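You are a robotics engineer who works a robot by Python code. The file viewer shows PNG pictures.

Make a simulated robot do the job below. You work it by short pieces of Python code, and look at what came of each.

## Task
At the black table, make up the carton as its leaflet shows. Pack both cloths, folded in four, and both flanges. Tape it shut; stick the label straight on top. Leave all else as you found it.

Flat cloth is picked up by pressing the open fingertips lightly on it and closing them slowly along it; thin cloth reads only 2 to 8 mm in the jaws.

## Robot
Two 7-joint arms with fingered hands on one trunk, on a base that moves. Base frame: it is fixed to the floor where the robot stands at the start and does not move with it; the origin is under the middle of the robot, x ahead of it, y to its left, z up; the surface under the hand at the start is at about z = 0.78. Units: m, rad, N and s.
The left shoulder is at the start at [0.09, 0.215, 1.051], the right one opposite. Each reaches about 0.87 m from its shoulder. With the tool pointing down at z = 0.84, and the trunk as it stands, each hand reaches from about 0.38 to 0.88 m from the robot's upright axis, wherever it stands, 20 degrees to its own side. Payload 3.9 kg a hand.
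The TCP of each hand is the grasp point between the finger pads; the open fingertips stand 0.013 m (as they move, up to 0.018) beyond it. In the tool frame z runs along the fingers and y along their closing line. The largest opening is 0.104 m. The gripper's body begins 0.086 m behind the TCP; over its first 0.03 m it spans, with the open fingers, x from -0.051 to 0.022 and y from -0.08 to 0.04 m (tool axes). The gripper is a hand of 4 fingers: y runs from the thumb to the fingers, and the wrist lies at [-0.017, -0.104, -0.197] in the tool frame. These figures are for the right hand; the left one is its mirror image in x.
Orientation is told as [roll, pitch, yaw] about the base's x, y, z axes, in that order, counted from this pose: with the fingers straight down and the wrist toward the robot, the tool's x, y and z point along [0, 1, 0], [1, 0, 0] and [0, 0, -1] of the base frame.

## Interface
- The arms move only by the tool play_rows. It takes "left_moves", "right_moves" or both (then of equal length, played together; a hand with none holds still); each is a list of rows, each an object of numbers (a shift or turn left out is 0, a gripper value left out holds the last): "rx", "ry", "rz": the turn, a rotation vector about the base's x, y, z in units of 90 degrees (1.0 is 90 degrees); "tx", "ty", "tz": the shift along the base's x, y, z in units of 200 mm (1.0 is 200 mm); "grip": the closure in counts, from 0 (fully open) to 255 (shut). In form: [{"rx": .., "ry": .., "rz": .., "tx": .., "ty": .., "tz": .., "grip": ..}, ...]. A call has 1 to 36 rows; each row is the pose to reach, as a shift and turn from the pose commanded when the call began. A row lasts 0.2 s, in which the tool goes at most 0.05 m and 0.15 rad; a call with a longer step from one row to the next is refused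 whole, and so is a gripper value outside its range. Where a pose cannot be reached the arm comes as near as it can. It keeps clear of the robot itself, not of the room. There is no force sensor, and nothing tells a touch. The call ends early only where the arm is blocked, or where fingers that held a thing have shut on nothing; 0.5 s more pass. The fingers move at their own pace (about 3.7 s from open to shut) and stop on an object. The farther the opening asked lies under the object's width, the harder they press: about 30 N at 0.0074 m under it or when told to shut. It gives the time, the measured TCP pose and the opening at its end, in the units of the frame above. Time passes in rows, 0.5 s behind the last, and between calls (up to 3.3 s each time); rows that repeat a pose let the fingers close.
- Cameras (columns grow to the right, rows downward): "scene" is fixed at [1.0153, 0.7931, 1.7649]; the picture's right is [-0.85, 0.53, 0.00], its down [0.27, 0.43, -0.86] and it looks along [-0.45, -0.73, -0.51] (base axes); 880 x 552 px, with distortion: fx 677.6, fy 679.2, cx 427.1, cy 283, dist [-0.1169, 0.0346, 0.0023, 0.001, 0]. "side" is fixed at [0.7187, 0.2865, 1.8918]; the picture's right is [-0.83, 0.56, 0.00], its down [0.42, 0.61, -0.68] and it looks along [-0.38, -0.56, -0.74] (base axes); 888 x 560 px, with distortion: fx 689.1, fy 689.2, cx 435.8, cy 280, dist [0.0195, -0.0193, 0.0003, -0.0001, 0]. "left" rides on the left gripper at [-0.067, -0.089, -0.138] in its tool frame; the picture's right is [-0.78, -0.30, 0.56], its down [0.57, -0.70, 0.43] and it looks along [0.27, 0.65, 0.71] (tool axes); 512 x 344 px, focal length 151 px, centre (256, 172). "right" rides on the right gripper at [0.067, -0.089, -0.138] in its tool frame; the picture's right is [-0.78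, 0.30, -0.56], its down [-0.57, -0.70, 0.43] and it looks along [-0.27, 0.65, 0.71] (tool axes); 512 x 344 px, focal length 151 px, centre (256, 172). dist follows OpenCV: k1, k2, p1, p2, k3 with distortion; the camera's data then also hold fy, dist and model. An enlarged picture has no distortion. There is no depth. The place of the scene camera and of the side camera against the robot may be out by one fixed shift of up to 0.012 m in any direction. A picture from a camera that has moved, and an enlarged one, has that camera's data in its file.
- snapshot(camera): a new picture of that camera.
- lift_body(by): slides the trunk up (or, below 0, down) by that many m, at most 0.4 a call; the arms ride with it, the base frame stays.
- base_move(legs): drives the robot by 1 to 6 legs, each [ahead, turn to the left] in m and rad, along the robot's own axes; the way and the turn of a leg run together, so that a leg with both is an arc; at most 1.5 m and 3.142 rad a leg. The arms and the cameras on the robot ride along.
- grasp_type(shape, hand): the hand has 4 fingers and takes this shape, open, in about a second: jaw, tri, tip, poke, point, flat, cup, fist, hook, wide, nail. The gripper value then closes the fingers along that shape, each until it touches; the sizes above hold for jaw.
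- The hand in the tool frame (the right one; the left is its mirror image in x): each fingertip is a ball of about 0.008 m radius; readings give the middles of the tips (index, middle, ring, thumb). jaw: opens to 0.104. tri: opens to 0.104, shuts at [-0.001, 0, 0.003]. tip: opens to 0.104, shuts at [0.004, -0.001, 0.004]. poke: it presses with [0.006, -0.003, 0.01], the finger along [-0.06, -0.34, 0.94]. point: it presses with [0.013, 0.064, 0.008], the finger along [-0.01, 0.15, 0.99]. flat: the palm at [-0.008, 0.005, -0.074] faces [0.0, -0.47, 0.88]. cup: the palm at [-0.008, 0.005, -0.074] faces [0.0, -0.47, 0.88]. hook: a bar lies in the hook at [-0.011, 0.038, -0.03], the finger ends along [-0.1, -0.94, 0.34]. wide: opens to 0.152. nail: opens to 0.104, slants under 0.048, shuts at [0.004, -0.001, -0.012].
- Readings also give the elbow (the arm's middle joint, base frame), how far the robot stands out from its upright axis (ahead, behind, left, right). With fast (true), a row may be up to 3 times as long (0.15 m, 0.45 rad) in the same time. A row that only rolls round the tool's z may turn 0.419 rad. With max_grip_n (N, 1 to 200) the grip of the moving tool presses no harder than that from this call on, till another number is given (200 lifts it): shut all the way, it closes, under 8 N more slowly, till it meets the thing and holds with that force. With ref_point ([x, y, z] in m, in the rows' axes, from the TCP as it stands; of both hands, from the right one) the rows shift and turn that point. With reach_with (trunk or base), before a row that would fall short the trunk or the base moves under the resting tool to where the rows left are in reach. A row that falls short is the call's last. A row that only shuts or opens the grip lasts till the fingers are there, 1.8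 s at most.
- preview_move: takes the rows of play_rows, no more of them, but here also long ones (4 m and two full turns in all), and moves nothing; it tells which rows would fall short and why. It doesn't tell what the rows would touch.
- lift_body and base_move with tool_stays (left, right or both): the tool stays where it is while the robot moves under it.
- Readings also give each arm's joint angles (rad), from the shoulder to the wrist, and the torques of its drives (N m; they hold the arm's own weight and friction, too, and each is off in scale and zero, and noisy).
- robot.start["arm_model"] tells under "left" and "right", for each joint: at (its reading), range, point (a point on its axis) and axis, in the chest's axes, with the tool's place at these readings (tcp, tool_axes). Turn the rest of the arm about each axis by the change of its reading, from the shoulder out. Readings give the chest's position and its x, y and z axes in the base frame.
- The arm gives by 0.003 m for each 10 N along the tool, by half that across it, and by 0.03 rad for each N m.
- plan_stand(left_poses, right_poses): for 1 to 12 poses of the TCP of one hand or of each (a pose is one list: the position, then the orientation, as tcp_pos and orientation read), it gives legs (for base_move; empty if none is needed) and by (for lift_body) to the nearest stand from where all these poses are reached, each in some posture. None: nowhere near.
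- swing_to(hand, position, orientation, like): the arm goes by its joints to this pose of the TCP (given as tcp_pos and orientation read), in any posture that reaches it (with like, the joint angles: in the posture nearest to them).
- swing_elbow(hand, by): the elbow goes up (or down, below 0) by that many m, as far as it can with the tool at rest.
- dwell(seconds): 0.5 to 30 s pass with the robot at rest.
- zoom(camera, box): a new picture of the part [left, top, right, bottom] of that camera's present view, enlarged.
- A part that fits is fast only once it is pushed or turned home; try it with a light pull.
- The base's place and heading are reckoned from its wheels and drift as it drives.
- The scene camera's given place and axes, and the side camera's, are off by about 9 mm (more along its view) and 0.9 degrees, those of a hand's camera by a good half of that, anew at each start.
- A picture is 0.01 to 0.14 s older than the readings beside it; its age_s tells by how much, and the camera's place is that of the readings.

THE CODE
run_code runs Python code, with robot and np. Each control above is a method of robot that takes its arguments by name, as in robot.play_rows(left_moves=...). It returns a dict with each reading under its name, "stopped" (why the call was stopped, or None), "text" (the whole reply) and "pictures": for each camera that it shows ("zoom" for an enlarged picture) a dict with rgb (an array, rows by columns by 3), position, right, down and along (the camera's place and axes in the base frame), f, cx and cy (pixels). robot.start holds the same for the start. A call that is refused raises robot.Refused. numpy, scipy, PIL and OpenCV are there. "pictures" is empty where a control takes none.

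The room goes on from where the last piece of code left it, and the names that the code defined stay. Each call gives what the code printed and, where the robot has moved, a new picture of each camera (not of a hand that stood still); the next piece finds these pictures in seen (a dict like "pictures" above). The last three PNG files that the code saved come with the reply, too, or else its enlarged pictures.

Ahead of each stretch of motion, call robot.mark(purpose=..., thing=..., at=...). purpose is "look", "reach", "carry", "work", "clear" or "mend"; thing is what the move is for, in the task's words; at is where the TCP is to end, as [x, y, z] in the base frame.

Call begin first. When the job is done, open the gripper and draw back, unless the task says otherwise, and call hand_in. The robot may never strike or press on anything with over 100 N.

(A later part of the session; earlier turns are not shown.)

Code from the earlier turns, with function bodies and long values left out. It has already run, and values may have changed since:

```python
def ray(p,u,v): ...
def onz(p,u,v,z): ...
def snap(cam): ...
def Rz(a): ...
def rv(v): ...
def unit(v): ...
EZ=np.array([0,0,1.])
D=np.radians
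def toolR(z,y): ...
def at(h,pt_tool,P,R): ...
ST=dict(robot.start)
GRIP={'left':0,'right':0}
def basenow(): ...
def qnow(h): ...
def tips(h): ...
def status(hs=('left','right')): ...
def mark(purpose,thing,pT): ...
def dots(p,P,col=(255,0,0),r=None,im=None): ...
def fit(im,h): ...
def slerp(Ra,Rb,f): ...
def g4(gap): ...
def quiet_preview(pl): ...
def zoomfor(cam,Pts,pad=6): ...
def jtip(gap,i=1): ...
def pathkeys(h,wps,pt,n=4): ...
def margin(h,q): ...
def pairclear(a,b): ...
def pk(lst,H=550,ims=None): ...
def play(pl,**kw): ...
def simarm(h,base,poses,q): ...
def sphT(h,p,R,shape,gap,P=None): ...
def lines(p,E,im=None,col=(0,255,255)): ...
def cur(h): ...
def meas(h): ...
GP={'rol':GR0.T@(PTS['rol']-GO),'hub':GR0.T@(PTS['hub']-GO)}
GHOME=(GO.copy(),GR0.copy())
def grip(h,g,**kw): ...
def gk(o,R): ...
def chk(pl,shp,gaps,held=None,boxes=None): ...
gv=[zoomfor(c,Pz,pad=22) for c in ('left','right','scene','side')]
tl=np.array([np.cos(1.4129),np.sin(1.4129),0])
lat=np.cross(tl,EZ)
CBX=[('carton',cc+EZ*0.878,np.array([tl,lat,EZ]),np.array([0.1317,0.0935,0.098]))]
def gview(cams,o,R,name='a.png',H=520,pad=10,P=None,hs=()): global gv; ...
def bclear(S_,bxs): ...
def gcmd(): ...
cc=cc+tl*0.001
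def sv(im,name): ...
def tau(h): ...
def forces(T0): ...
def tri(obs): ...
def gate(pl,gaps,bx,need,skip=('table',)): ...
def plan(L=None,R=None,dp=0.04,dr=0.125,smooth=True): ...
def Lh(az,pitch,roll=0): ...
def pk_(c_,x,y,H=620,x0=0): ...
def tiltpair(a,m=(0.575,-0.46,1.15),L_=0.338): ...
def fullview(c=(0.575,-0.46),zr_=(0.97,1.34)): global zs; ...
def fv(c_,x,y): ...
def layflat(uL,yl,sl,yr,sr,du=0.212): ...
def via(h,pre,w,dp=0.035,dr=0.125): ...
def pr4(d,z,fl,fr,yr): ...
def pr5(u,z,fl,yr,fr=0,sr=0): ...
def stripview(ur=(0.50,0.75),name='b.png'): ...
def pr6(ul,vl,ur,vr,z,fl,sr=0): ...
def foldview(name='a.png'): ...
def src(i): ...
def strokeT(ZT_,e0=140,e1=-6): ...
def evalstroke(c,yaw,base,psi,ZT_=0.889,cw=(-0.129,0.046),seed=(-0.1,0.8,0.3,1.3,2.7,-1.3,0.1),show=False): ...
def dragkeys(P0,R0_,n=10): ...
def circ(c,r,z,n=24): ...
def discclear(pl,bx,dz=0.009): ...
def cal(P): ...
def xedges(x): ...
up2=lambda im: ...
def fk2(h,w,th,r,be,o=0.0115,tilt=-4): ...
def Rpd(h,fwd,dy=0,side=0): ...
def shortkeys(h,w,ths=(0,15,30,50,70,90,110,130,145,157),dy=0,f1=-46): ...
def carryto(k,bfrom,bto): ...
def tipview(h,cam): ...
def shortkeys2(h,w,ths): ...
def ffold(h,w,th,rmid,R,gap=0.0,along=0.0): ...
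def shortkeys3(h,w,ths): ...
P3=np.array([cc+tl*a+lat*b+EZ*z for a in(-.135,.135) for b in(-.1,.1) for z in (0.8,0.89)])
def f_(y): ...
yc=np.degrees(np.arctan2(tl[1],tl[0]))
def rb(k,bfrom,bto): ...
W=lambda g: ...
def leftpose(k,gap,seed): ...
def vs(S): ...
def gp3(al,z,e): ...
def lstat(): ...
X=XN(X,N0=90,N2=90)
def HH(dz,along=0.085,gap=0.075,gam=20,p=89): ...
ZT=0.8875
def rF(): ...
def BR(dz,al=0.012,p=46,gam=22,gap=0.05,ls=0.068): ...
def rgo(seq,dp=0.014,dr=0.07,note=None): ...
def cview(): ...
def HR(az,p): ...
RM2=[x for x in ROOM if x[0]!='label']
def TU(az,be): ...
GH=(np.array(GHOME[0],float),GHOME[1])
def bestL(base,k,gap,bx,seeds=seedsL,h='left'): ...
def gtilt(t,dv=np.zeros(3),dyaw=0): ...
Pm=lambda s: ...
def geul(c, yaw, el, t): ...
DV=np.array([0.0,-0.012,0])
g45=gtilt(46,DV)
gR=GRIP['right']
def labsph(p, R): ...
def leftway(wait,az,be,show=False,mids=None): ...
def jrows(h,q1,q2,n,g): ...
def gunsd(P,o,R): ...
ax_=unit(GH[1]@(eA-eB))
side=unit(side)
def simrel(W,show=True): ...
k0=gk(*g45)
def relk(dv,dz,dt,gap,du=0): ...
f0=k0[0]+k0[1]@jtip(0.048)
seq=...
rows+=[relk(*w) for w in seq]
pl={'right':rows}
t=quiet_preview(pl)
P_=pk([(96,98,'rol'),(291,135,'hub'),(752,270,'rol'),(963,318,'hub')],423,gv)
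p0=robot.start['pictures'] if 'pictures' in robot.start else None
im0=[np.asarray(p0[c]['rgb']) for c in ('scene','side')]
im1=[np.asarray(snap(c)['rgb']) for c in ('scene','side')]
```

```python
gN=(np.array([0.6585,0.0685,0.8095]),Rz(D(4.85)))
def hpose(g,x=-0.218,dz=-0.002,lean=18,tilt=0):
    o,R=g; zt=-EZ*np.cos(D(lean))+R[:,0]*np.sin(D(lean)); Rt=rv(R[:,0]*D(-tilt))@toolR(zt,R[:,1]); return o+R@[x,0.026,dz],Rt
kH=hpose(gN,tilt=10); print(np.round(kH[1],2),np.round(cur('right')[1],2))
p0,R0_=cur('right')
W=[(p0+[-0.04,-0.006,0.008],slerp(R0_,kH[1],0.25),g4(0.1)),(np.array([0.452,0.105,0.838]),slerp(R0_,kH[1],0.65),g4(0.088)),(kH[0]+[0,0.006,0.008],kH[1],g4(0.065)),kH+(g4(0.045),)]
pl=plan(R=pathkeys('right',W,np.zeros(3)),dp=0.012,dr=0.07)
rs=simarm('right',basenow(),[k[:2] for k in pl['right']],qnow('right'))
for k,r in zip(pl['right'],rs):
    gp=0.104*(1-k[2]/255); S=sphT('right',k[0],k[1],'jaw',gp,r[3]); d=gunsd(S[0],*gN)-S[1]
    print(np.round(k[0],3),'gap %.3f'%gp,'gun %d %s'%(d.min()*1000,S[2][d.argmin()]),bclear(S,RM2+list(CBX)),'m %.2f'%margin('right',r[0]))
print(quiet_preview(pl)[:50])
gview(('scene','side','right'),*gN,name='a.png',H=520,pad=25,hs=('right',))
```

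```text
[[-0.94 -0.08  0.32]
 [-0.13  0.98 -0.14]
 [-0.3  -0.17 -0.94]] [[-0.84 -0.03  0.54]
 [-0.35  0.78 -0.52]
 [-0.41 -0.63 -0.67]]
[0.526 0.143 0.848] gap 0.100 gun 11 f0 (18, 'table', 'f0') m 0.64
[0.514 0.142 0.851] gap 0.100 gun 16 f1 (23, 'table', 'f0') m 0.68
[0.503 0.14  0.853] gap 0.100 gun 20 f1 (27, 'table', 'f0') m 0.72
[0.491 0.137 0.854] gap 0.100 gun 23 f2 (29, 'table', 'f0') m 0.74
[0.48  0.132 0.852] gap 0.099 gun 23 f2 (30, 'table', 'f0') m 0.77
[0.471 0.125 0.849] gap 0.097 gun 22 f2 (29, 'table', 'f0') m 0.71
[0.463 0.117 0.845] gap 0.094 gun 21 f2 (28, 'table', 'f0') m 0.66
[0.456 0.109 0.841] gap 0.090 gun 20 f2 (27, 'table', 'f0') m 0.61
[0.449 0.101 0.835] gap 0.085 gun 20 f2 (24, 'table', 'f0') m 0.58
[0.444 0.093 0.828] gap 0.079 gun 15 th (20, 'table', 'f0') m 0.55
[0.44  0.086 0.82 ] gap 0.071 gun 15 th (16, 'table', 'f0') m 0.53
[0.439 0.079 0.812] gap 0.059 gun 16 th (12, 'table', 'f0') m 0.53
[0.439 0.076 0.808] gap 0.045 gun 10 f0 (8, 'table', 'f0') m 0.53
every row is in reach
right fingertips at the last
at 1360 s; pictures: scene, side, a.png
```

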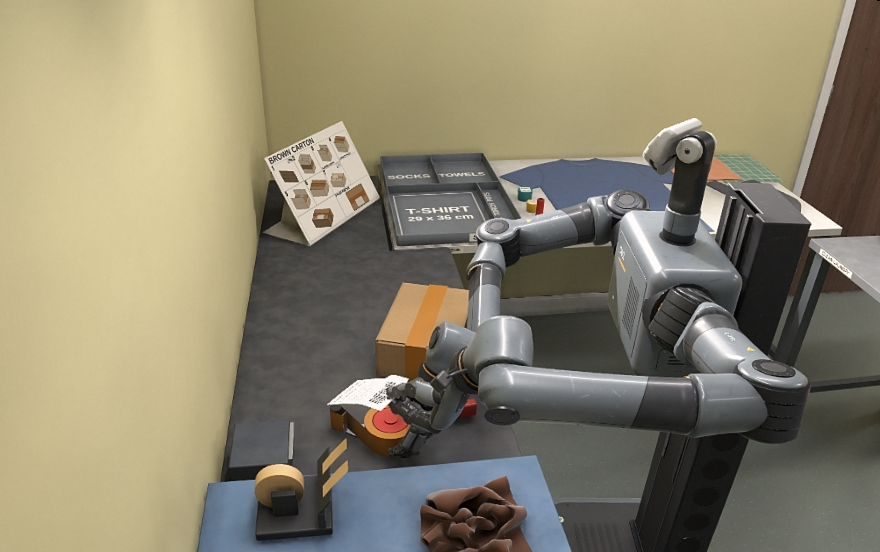

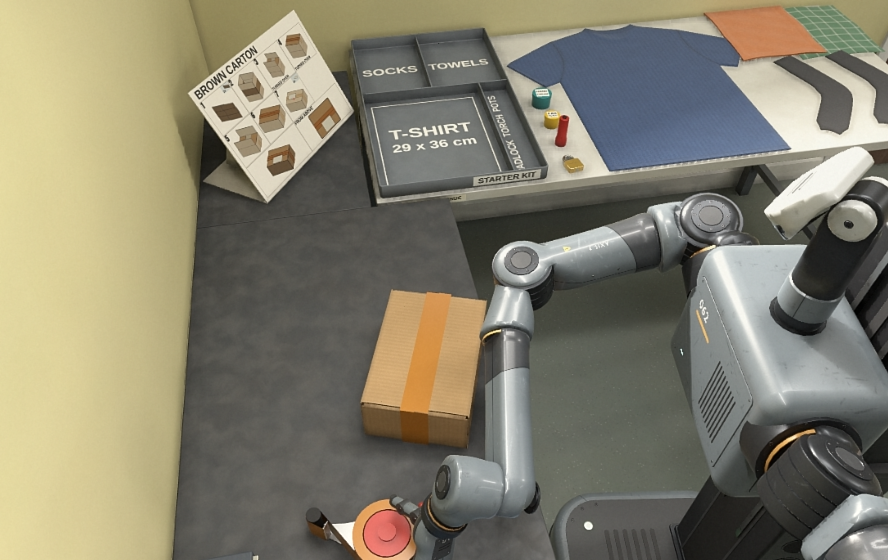

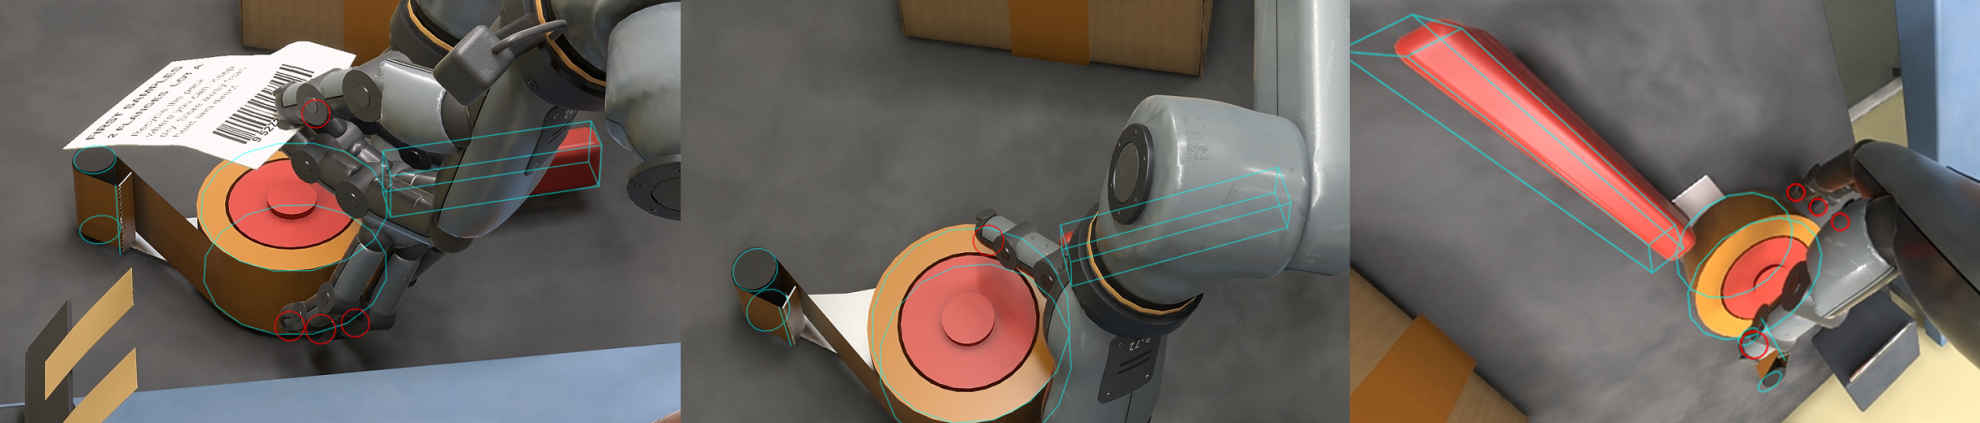

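```python
BI=np.array([0,0.006,0.0])
kH=hpose((gN[0]+BI,gN[1]),tilt=6,dz=0.003)
W=[(p0+[-0.04,-0.005,0.008],slerp(R0_,kH[1],0.25),g4(0.095)),(np.array([0.452,0.109,0.84]),slerp(R0_,kH[1],0.65),g4(0.078)),(kH[0]+[0,0.005,0.008],kH[1],g4(0.058)),kH+(g4(0.042),)]
pl=plan(R=pathkeys('right',W,np.zeros(3)),dp=0.013,dr=0.075)
pl['right']=list(pl['right'])+[kH+(g4(0.011),)]
t=quiet_preview(pl); print(t[:30],len(pl['right']))
if t.startswith('every'):
    mark('mend','tape gun',kH[0]); TR0=tau('right'); print(play(pl,max_grip_n=28)); forces({'right':TR0}); print(np.round(tips('right'),4))
    gview(('scene','side','right'),*gN,name='a.png',H=520,pad=25,hs=('right',))
```

```text
every row is in reach
right fi 13
True
right F [-1.6  2.6  0.2] err [-0.4 -0.7 -1.2] z 0.8112 gap 0.0164
[[0.431  0.0943 0.8032]
 [0.4491 0.098  0.8094]
 [0.4663 0.1006 0.8191]
 [0.4414 0.0646 0.8111]]
at 1364 s; pictures: scene, right, side, a.png
```

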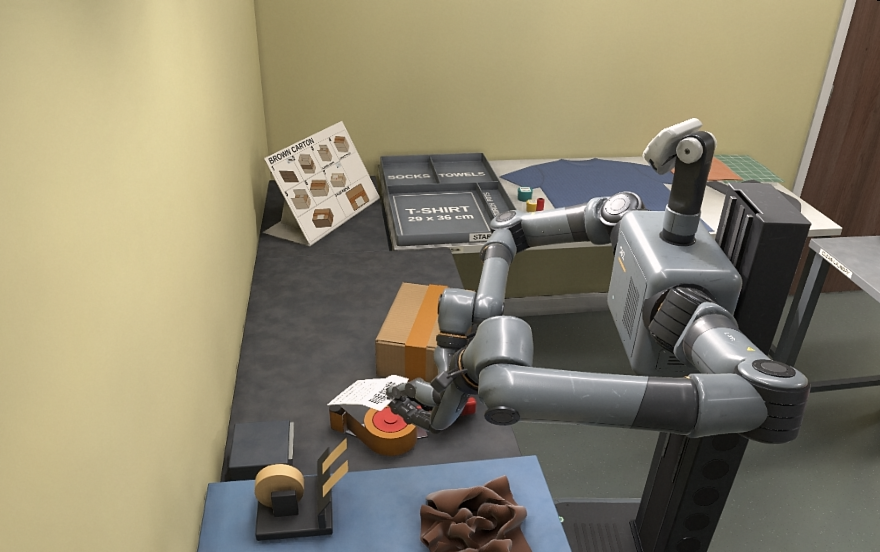

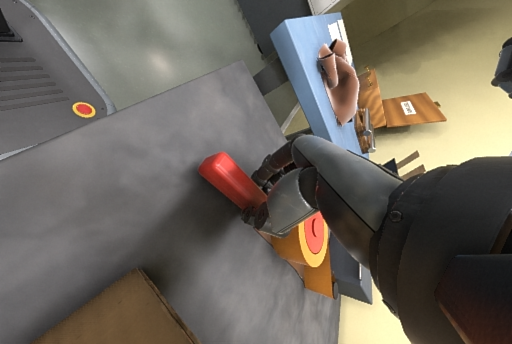

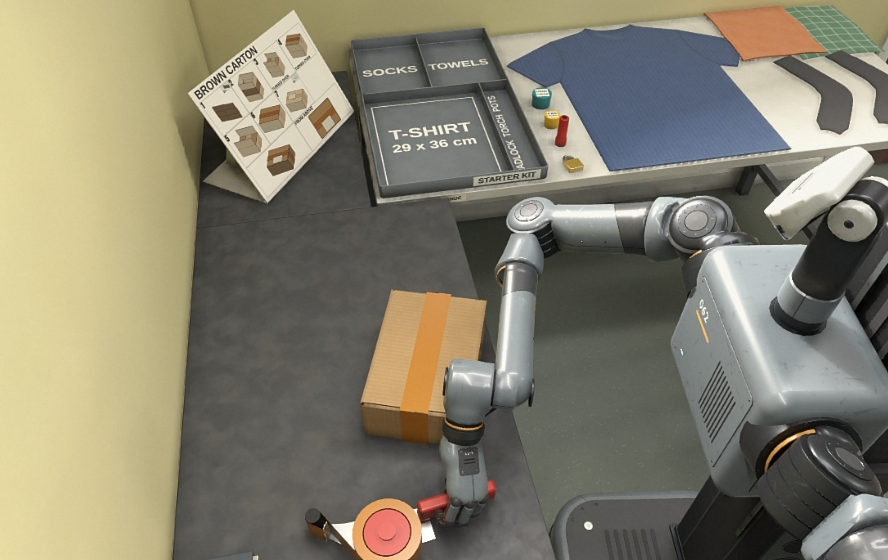

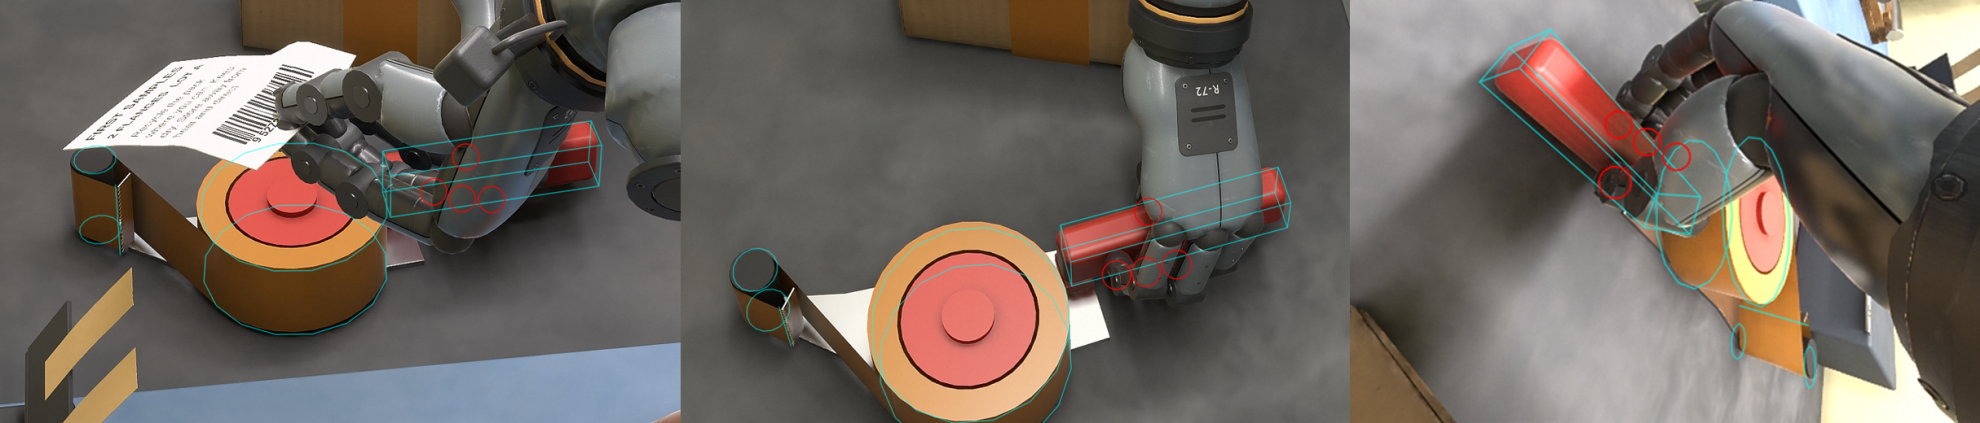

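```python
kE=hpose((GH[0]+BI,GH[1]),tilt=6,dz=0.003); kE=(kE[0],Rz(D(2))@kE[1])
pl=plan(R=[kE+(GRIP['right'],)],dp=0.012)
if gate(pl,0.016,RM2+list(CBX),5):
    mark('mend','tape gun',kE[0]); print(play(pl)); forces({'right':TR0})
    gview(('scene','side','right'),*GH,name='a.png',H=520,pad=25,hs=('right',))
```

```text
right n 6 ik 0.000 m 0.54 (52, 'carton', 'cam', 0) [ 1.1  0.6 -1.2  1.9  1.2 -1.  -0.6]
True
right F [-2.1  4.1 -1.6] err [-0.2 -1.5 -0.7] z 0.8118 gap 0.0161
at 1366 s; pictures: scene, right, side, a.png
```

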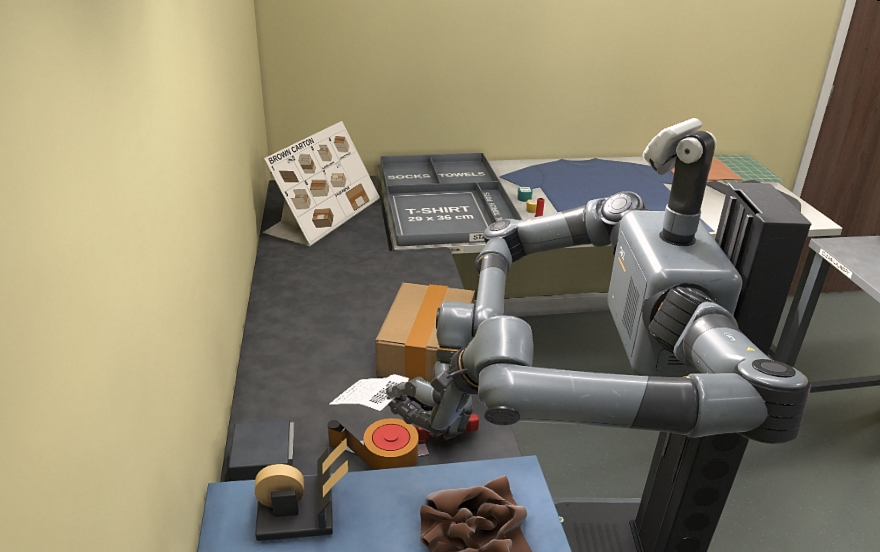

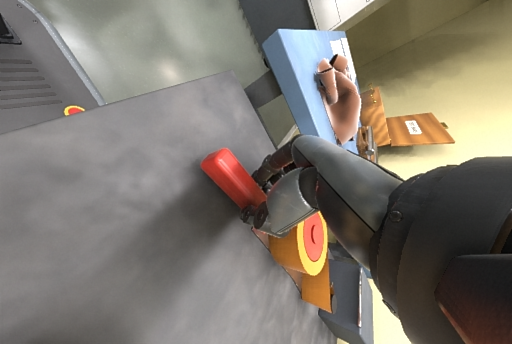

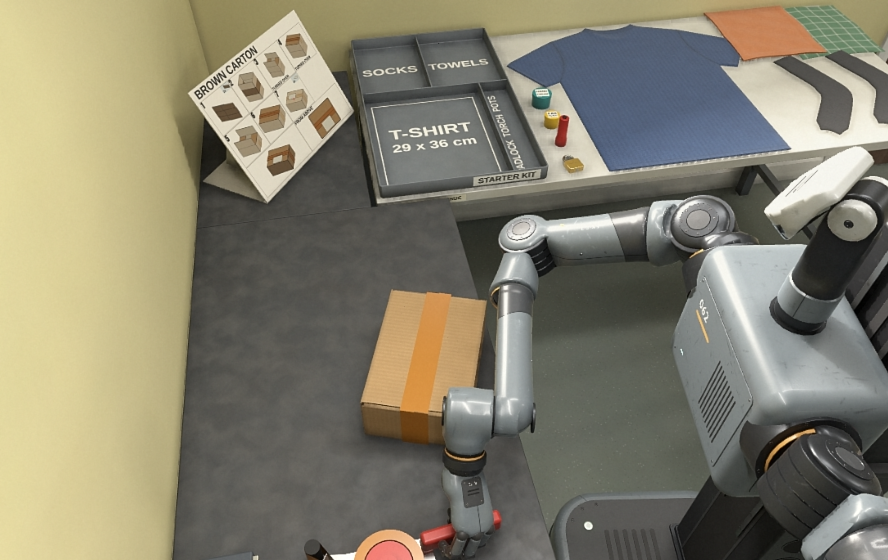

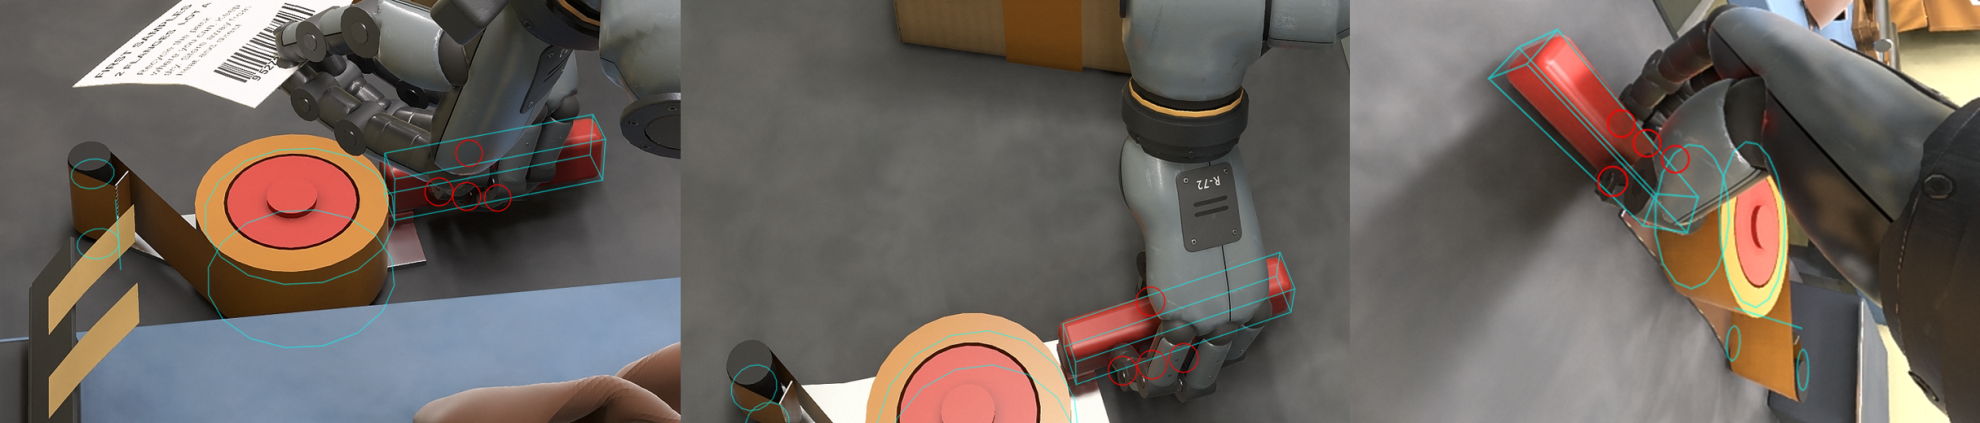

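```python
z1=robot.zoom(camera='side',box=[270,70,360,150])['pictures']['zoom']
z2=zoomfor('side',P3,pad=10)
sv(np.hstack([fit(np.asarray(z1['rgb']),600),fit(lines(z2,xedges(X)),600)]),'a.png')
print(cc,yc,tl,lat,ZT,CBX); print(X)
for be in (15,20,25,30,35):
    print(be,[round(-((lambda S:(S[0][:,2]-S[1]).min())(sphT('left',np.zeros(3),TU(-110,be),'jaw',g_))),4) for g_ in (0,0.012,0.02)])
```

```text
[ 0.4329 -0.181   0.    ] 70.23368655598307 [0.3382 0.9411 0.    ] [ 0.9411 -0.3382  0.    ] 0.8875 [('carton', array([ 0.4329, -0.181 ,  0.8337]), array([[ 0.3382,  0.9411,  0.    ],
       [ 0.9411, -0.3382,  0.    ],
       [ 0.    ,  0.    ,  1.    ]]), array([0.1317, 0.0935, 0.0537]))]
[ 0.4329 -0.181   0.8326  0.      0.     -1.9158  1.5758  1.5708  1.5708  1.5708  1.5708  1.5708  1.5708  1.5708  1.5708]
15 [np.float64(0.0398), np.float64(0.0422), np.float64(0.0437)]
20 [np.float64(0.0355), np.float64(0.0376), np.float64(0.0389)]
25 [np.float64(0.0309), np.float64(0.0328), np.float64(0.0339)]
30 [np.float64(0.0262), np.float64(0.0278), np.float64(0.0288)]
35 [np.float64(0.0214), np.float64(0.0227), np.float64(0.025)]
at 1366 s; pictures: a.png
```

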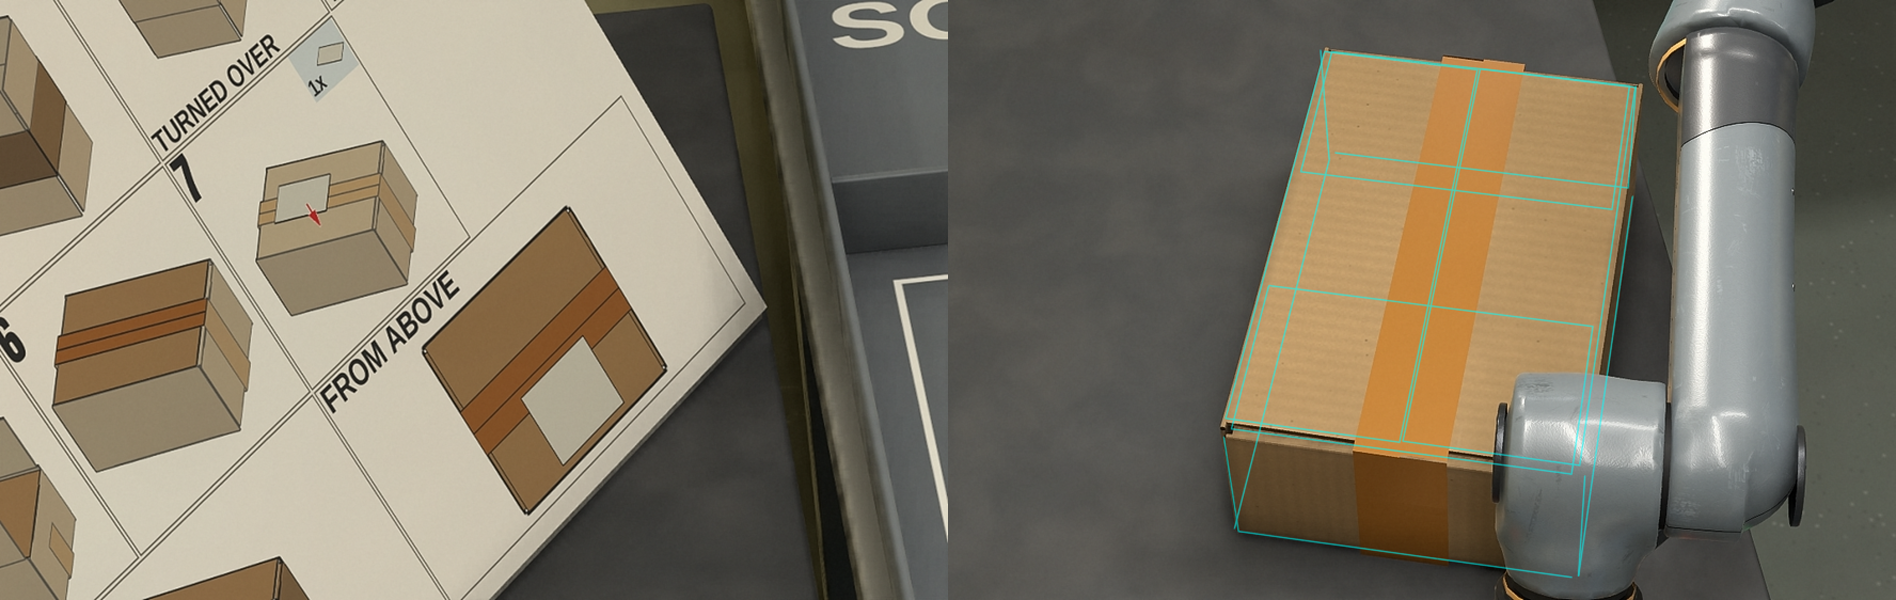

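```python
def cp_(al,la,z): return cc*[1,1,0]+tl*al+lat*la+EZ*z
LLA=-0.047
def RP(tilt=14,lean=-5,yaw=0):
    R=toolR(-EZ,tl); return Rz(D(yaw))@rv(lat*D(-tilt))@rv(tl*D(-lean))@R
GP_=0.06
for tilt,lean in ((14,-5),(14,5),(14,0)):
    R=RP(tilt,lean); print(tilt,lean,[np.round((R@(jtip(GP_,i)-jtip(GP_,1)))@np.c_[tl,lat,EZ],4).tolist() for i in range(4)])
kRh=at('right',jtip(GP_),cp_(-0.085,LLA,ZT+0.06),RP())+(g4(GP_),)
kLh=(cp_(0.045,LLA,ZT+0.09),TU(yc-180,20),255)
pr,Rr=cur('right'); pL_,RL_=cur('left')
WR=[(pr+[0,0,0.06],Rr,g4(0.05)),(np.array([0.43,0.07,0.965]),slerp(Rr,kRh[1],0.3),g4(0.055)),(np.array([0.39,-0.08,0.99]),slerp(Rr,kRh[1],0.65),g4(GP_)),(kRh[0]+tl*0.04+[0,0,0.015],kRh[1],g4(GP_)),kRh,kRh]
WL=[(pL_+[0,-0.002,0],RL_,255),(pL_+[-0.005,-0.02,0],TU(-46,14),255),(np.array([0.535,0.26,1.095]),TU(-62,15),255),(np.array([0.485,0.11,1.06]),TU(-84,17),255),(kLh[0]+tl*0.075+[0,0,0.03],TU(-104,19),255),kLh]
pl=plan(L=pathkeys('left',WL,np.zeros(3)),R=pathkeys('right',WR,np.zeros(3)),dp=0.036,dr=0.11)
chk(pl,{'left':'jaw','right':'jaw'},{'left':0.0,'right':0.055},boxes=RM2+list(CBX))
rs=simarm('right',basenow(),[k[:2] for k in pl['right']],qnow('right'))
print('label-right',[round(pairclear(labsph(*a[:2]),sphT('right',*b[:2],'jaw',0.06,r[3]))[0]*1000) for a,b,r in zip(pl['left'],pl['right'],rs)])
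print([round(margin('right',r[0]),2) for r in rs])
print(quiet_preview(pl)[:300])
```

```text
14 -5 [[0.0, -0.0208, 0.0025], [0.0, 0.0, 0.0], [0.0005, 0.0221, 0.002], [-0.0734, -0.0108, 0.0215]]
14 5 [[-0.0009, -0.0209, -0.0011], [0.0, 0.0, 0.0], [0.0014, 0.0215, 0.0057], [-0.0739, -0.0111, 0.0196]]
14 0 [[-0.0004, -0.0209, 0.0007], [0.0, 0.0, 0.0], [0.001, 0.0219, 0.0039], [-0.0736, -0.011, 0.0206]]
left n 23 ik 0.0000 m 0.57 [ 1.6  0.8 -1.5  1.6 -1.   1.  -0.9] box [(55, 22, 'carton'), (62, 21, 'carton'), (75, 20, 'carton'), (95, 19, 'carton')]
right n 23 ik 0.0000 m 0.32 [ 0.8  1.7 -0.6  2.1  2.1 -1.3 -0.7] box [(32, 0, 'table'), (53, 19, 'carton'), (53, 20, 'carton'), (53, 21, 'carton')]
arms [259, 234, 217, 211, 214, 225, 238, 250, 262, 273, 283, 292, 297, 297, 287, 267, 245, 220, 192, 162, 128, 95, 80]
label-right [208, 188, 172, 169, 176, 184, 187, 191, 195, 199, 200, 202, 202, 197, 182, 160, 136, 113, 90, 70, 49, 28, 20]
[np.float64(0.63), np.float64(0.59), np.float64(0.57), np.float64(0.53), np.float64(0.5), np.float64(0.46), np.float64(0.41), np.float64(0.38), np.float64(0.35), np.float64(0.33), np.float64(0.32), np.float64(0.33), np.float64(0.35), np.float64(0.37), np.float64(0.4), np.float64(0.4), np.float64(0.41), np.float64(0.41), np.float64(0.42), np.float64(0.42), np.float64(0.42), np.float64(0.42), np.float64(0.42)]
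every row is in reach
left fingertips at the last pose, as now bent (base frame): [[0.32, -0.284, 0.972], [0.308, -0.271, 0.973], [0.295, -0.258, 0.977], [0.313, -0.281, 0.984]]
right fingertips at the last pose, as now bent (base frame): [[0.195, -0.375, 0.955], [0.207, -0.389, 0.953], [0.222, -0.4
at 1366 s; pictures: scene, side
```

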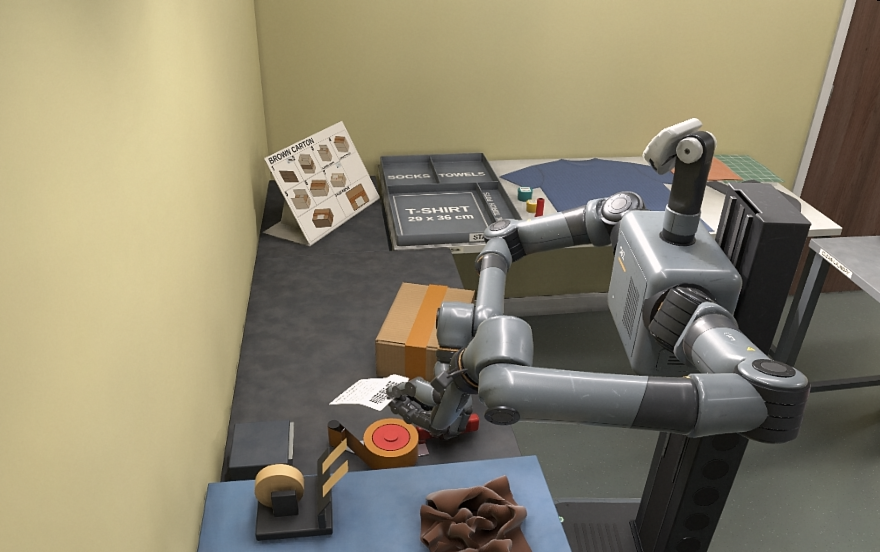

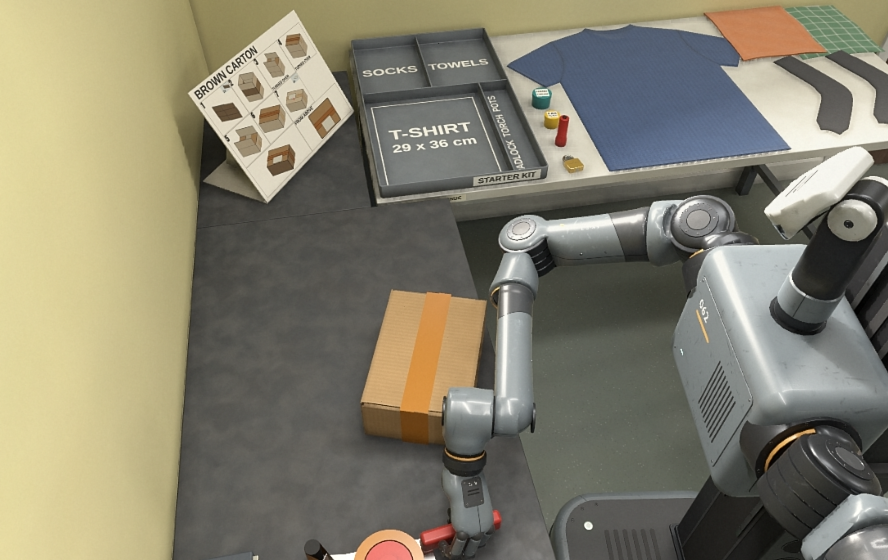

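```python
kRh=at('right',jtip(GP_),cp_(-0.095,LLA,ZT+0.06),RP(14,-4))+(g4(GP_),)
mark('clear','tape gun',pr+[0,0,0.06]); grip('right',g4(0.036))
WR=[(pr+[0,0,0.06],Rr,g4(0.05)),(np.array([0.43,0.07,0.965]),slerp(Rr,kRh[1],0.3),g4(0.055)),(np.array([0.39,-0.08,0.99]),slerp(Rr,kRh[1],0.65),g4(GP_)),(kRh[0]+tl*0.04+[0,0,0.015],kRh[1],g4(GP_)),kRh,kRh]
pl=plan(L=pathkeys('left',WL,np.zeros(3)),R=pathkeys('right',WR,np.zeros(3)),dp=0.034,dr=0.11)
t=quiet_preview(pl); print(t[:30],ST['right_finger_gap'])
def lview(name='a.png',H=520,cams=('side','scene','right'),extra=()):
    global zlb
    T_=np.array([cp_(a,LLA+b,ZT) for a,b in ((0.0567,0.0375),(-0.0567,0.0375),(-0.0567,-0.0375),(0.0567,-0.0375))])
    Cn=np.array([cp_(a,b,ZT) for a,b in ((0.1317,0.0935),(-0.1317,0.0935),(-0.1317,-0.0935),(0.1317,-0.0935))])
    zlb=[zoomfor(c_,np.vstack([T_,T_+[0,0,0.07]]),pad=14) for c_ in cams]
    E=[(T_[i],T_[(i+1)%4]) for i in range(4)]+[(Cn[i],Cn[(i+1)%4]) for i in range(4)]+list(extra)
    sv(np.hstack([fit(dots(z,np.vstack([tips('left'),tips('right')]),r=0.008,im=lines(z,E)),H) for z in zlb]),name)
if t.startswith('every'):
    mark('carry','label',kLh[0]); print(play(pl)); status(); lview(H=420)
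```

```text
every row is in reach
left fin 0.035
True
t 1373.1 base [-0.056  0.093 -0.158  1.121]
left tcp [ 0.4037 -0.1235  0.9761] err [-0.  -0.7 -1.4] mm [-0.3  0.1 -0. ] gap 0.0 q [ 1.84  0.79 -1.86  1.61 -0.62  0.77 -1.06] tau [16.77, 4.86, 7.64, -0.48, 0.62, -0.07, -0.24]
right tcp [ 0.3345 -0.2855  0.9602] err [ 0.1 -1.1 -1.1] mm [ 0.1 -0.2 -0. ] gap 0.0592 q [ 0.73  1.74 -0.58  2.09  2.13 -1.32 -0.77] tau [10.68, 8.79, 9.86, -1.77, -0.33, 0.26, 0.01]
at 1373 s; pictures: scene, right, left, side, a.png
```

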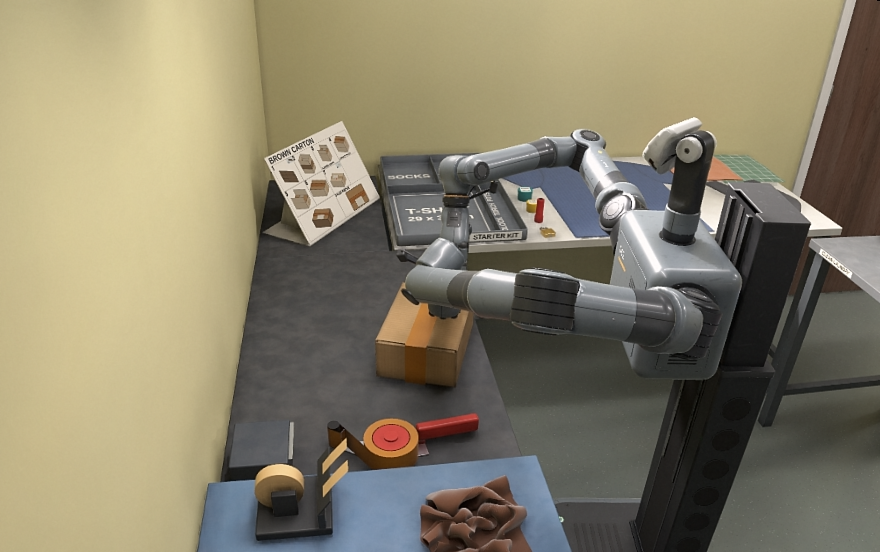

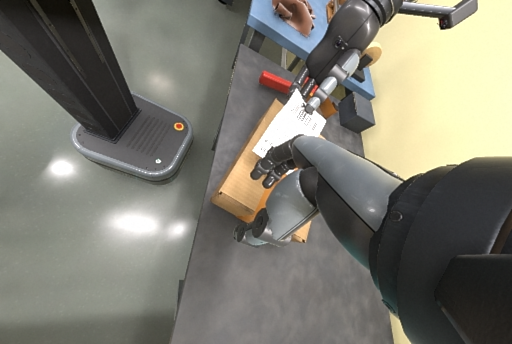

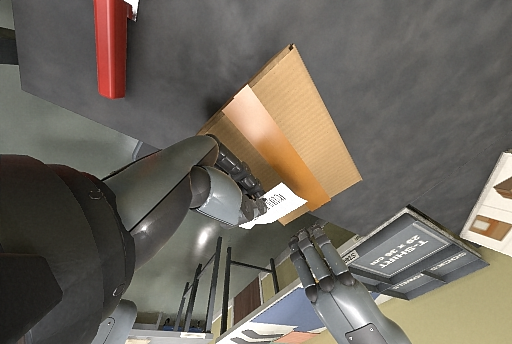

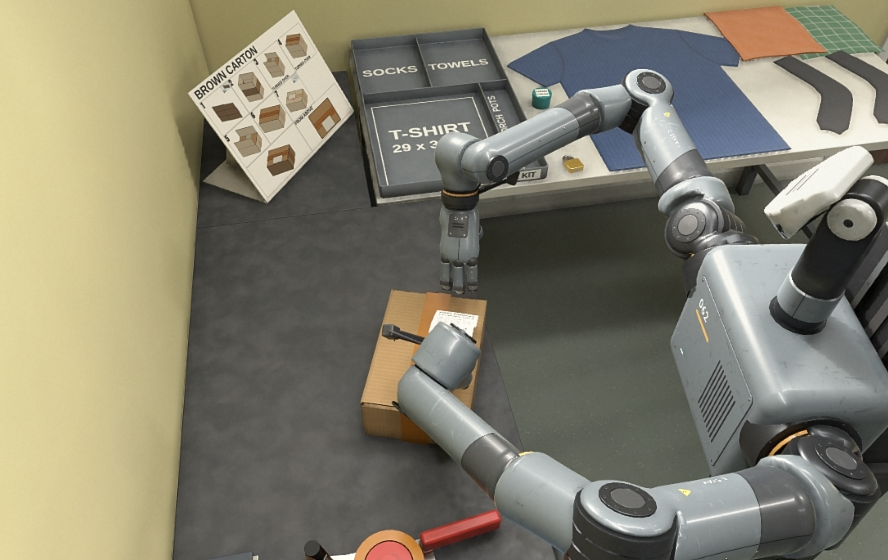

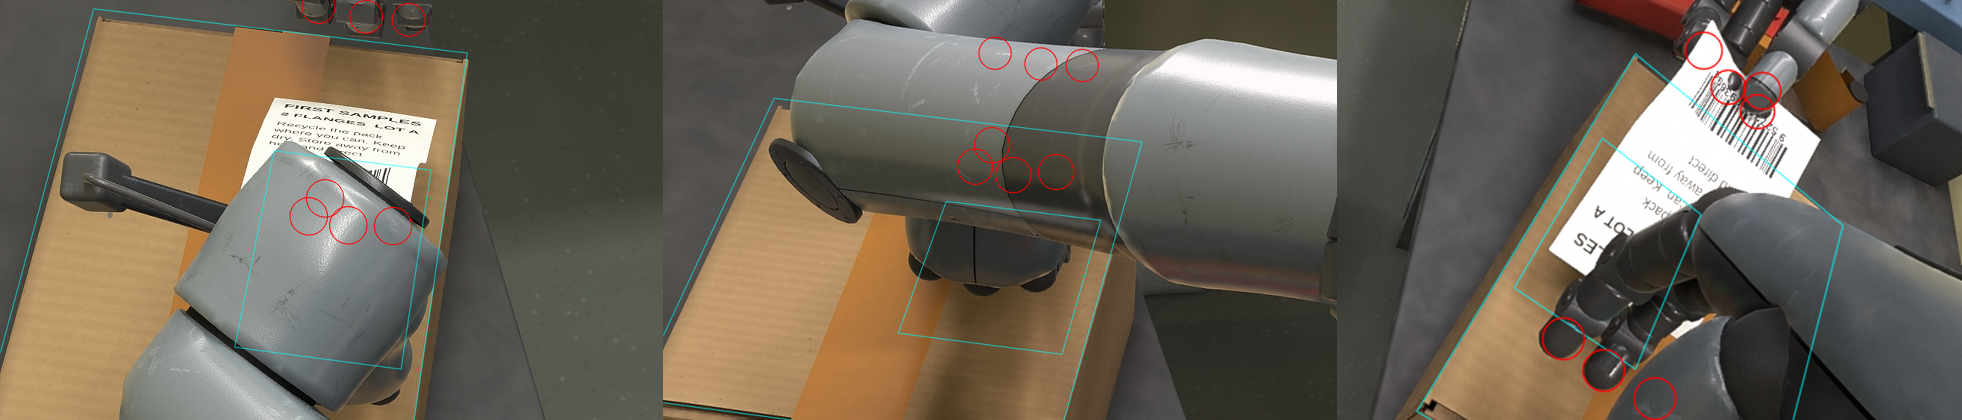

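```python
Lg=np.array([cp_(a,LLA+b,z) for a,b,z in ((0.055,0.04,0.98),(-0.05,0.04,0.925),(-0.05,-0.04,0.925),(0.055,-0.04,0.98))])
zq=[zoomfor(c_,Lg,pad=8) for c_ in ('side','right','left')]
for z,n in zip(zq,'abc'): sv(fit(np.asarray(z['rgb']),700),n+'.png'); print(np.asarray(z['rgb']).shape)
```

```text
(562, 888, 3)
(344, 512, 3)
(344, 512, 3)
at 1373 s; pictures: a.png, b.png, c.png
```

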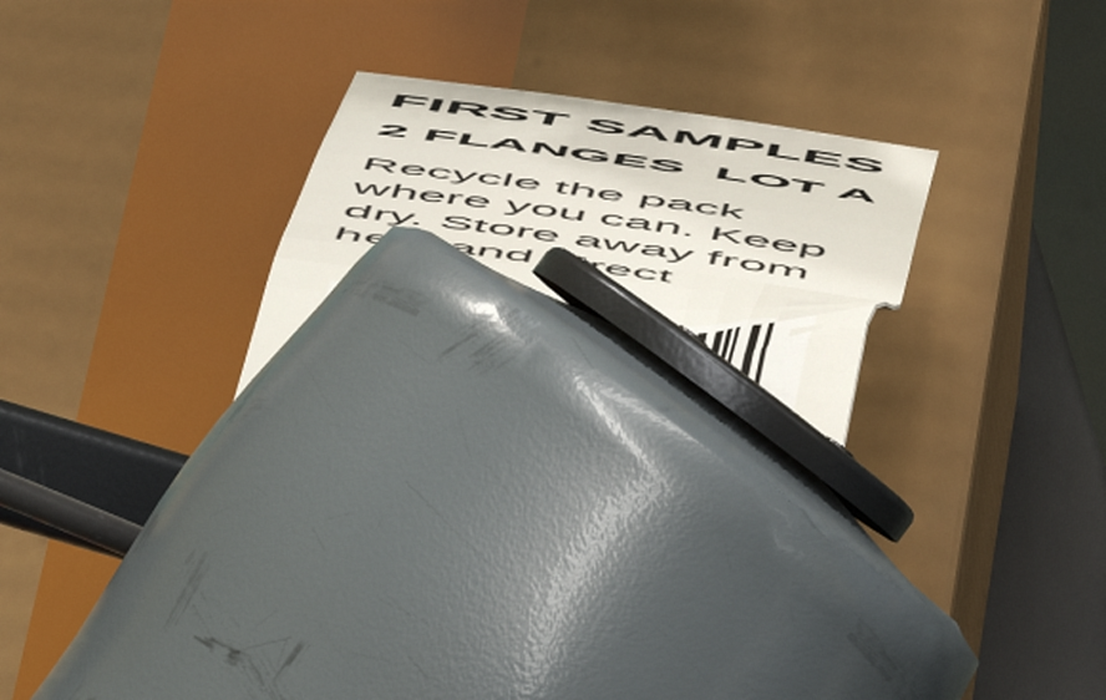

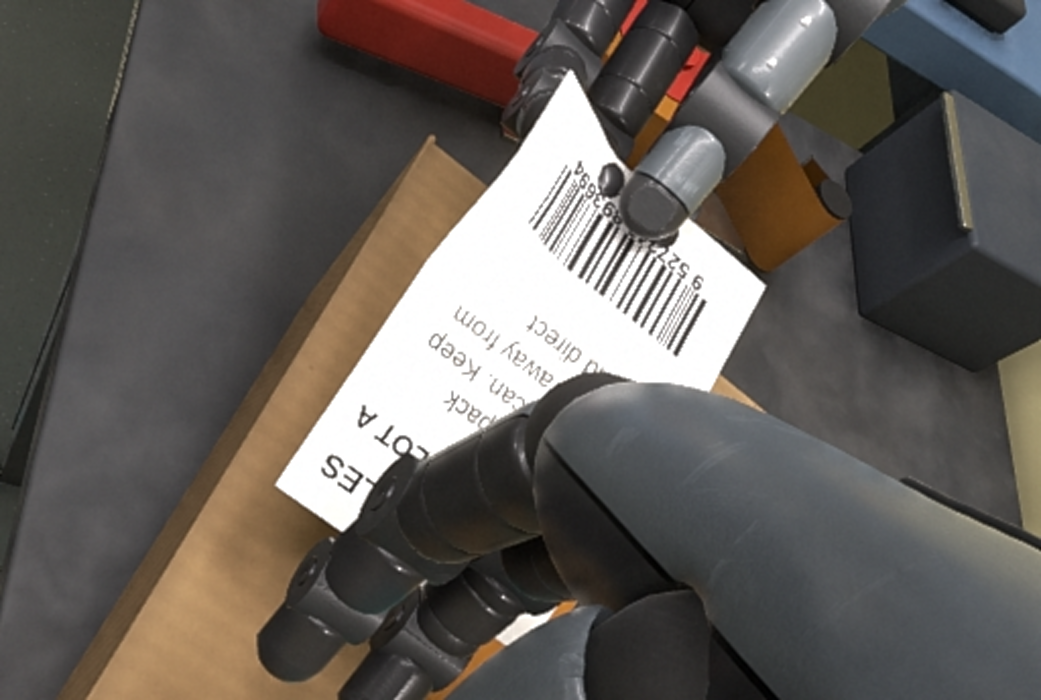

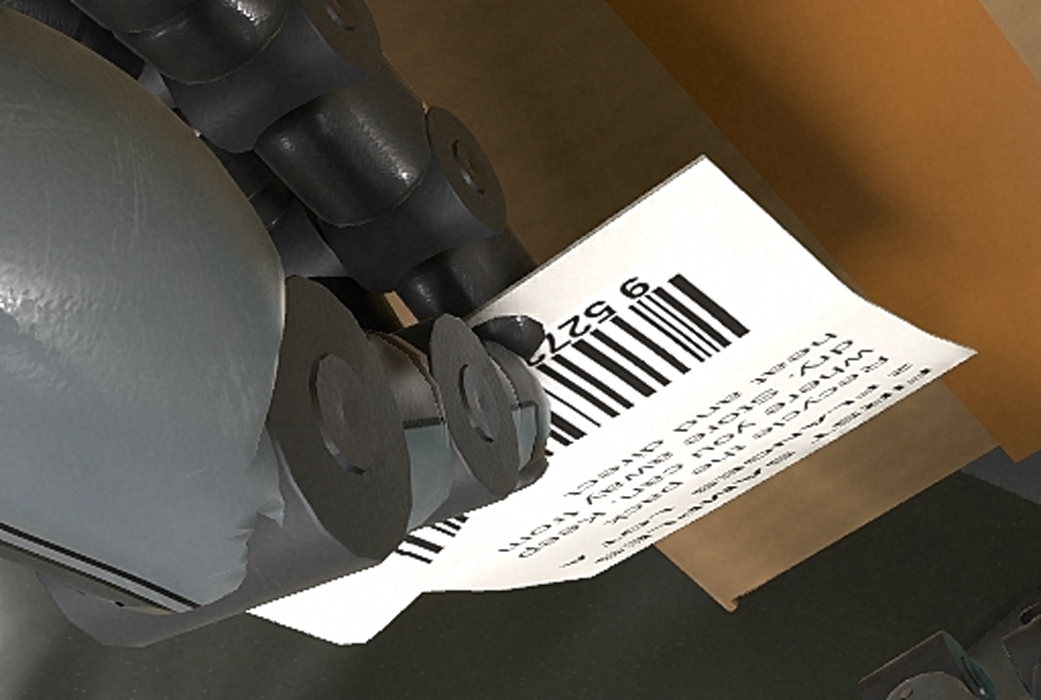

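```python
def o7(i,u,v):
    z=zq[i]; s=np.asarray(z['rgb']).shape[0]/700; return (z,(u+.5)*s-.5,(v+.5)*s-.5)
def cax(P): d=P-cc; return np.round([d@tl,d@lat,P[2]-ZT],4)
obs={'FA':[o7(0,357,71),o7(2,977,351)],'FB':[o7(0,939,151),o7(1,276,485),o7(2,592,577)],'FB_sr':[o7(0,939,151),o7(1,276,485)],'FB_sl':[o7(0,939,151),o7(2,592,577)],'NA':[o7(1,767,287),o7(2,704,155)]}
LP={}
for k,o in obs.items():
    P=tri(o); LP[k]=P; print(k,cax(P),[round(np.linalg.norm(np.cross(P-ray(*x)[0],unit(ray(*x)[1])))*1000,1) for x in o])
print('FA-FB',np.linalg.norm(LP['FA']-LP['FB']),'FA-NA',np.linalg.norm(LP['FA']-LP['NA']))
for z in (0.925,0.93,0.935,0.94): print(z,cax(onz(*o7(0,357,71),z)),cax(onz(*o7(0,939,151),z)))
print('edge side',cax(onz(*o7(0,1040,10),ZT)),cax(onz(*o7(0,950,615),ZT)),'tape',cax(onz(*o7(0,527,5),ZT)),cax(onz(*o7(0,170,5),ZT)),cax(onz(*o7(0,20,690),ZT)))
print('corner right cam',cax(onz(*o7(1,433,137),ZT)),cax(onz(*o7(1,88,697),ZT)),'left cam',cax(onz(*o7(2,733,610),ZT)),cax(onz(*o7(2,655,543),ZT)),'tape',cax(onz(*o7(2,607,2),ZT)),cax(onz(*o7(2,995,442),ZT)))
print('tcp',cax(meas('left')[0]))
```

```text
FA [-0.0676 -0.0086  0.0252] [np.float64(0.8), np.float64(0.8)]
FB [-0.0536 -0.0844  0.0386] [np.float64(2.2), np.float64(0.9), np.float64(2.2)]
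FB_sr [-0.0541 -0.0853  0.0409] [np.float64(0.5), np.float64(0.5)]
FB_sl [-0.0596 -0.0858  0.0323] [np.float64(1.2), np.float64(1.2)]
NA [ 0.0479 -0.0076  0.0898] [np.float64(0.6), np.float64(0.6)]
FA-FB 0.07823470012387022 FA-NA 0.13235029294670345
0.925 [-0.0584 -0.0098  0.0375] [-0.0568 -0.0857  0.0375]
0.93 [-0.0543 -0.0104  0.0425] [-0.0527 -0.0859  0.0425]
0.935 [-0.0502 -0.0111  0.0475] [-0.0487 -0.0862  0.0475]
0.94 [-0.0461 -0.0117  0.0525] [-0.0446 -0.0864  0.0525]
edge side [-0.1139 -0.0943  0.    ] [-0.0116 -0.094   0.    ] tape [-0.104  -0.0258  0.    ] [-0.0965  0.0219  0.    ] [0.0186 0.0216 0.    ]
corner right cam [ 0.1294 -0.0919  0.    ] [-0.1087 -0.0929  0.    ] left cam [-0.1229 -0.0885  0.    ] [-0.0939 -0.0888  0.    ] tape [ 0.0167 -0.0218  0.    ] [-0.1185 -0.0221  0.    ]
tcp [ 0.0442 -0.0469  0.0886]
at 1373 s; pictures: none, as the robot has not moved
```

```python
RLp=TU(yc-180+1.3,20); kLp=(cp_(0.0435,LLA-0.001,ZT+0.0455),RLp,255)
RR_=RP(14,-4)
def rk(al,la,z,R=None): return at('right',jtip(GP_),cp_(al,la,z),RR_ if R is None else R)+(g4(GP_),)
WL=[(cp_(0.044,LLA-0.001,ZT+0.062),RLp,255),(kLp[0]+[0,0,0.002],RLp,255),kLp,kLp]
WR=[rk(-0.085,LLA,ZT+0.058),rk(-0.06,LLA,ZT+0.046),rk(-0.041,LLA,ZT+0.028),rk(-0.038,LLA,0.8965)]
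pl=plan(L=pathkeys('left',WL,np.zeros(3)),R=pathkeys('right',WR,np.zeros(3)),dp=0.011,dr=0.1)
pl['left']=list(pl['left'])+[pl['left'][-1]]*2; pl['right']=list(pl['right'])+[rk(-0.038,LLA,0.894),rk(-0.038,LLA,0.892)]
chk(pl,{'left':'jaw','right':'jaw'},{'left':0.0,'right':GP_},boxes=RM2+list(CBX))
t=quiet_preview(pl); print(t[:30])
if t.startswith('every'):
    mark('carry','label',kLp[0]); TL0=tau('left'); TR0=tau('right'); print(play(pl)); forces({'left':TL0,'right':TR0}); print([cax(p) for p in tips('right')])
    lview(H=440,cams=('side','right','left'))
```

```text
left n 13 ik 0.0000 m 0.72 [ 1.6  0.8 -1.7  1.6 -0.9  0.8 -0.9] box [(10, 7, 'carton'), (10, 8, 'carton'), (10, 9, 'carton'), (10, 10, 'carton')]
right n 13 ik 0.0000 m 0.36 [ 0.7  1.5 -0.7  2.2  1.9 -1.3 -0.6] box [(-3, 12, 'carton'), (-1, 11, 'carton'), (1, 10, 'carton'), (6, 9, 'carton')]
arms [88, 87, 85, 79, 70, 62, 52, 43, 35, 31, 30, 30, 30]
every row is in reach
left fin
True
left F [-0.3  1.6  2.9] err [-0.7 -1.4 -1.3] z 0.9317 gap 0.0000
right F [ 0.3 -1.3 -4.6] err [ 0.2 -0.2  1.8] z 0.9076 gap 0.0592
[array([-0.0378, -0.0673,  0.0084]), array([-0.0379, -0.0469,  0.0082]), array([-0.0376, -0.0246,  0.0095]), array([-0.1114, -0.0575,  0.0265])]
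at 1376 s; pictures: scene, right, left, side, a.png
```

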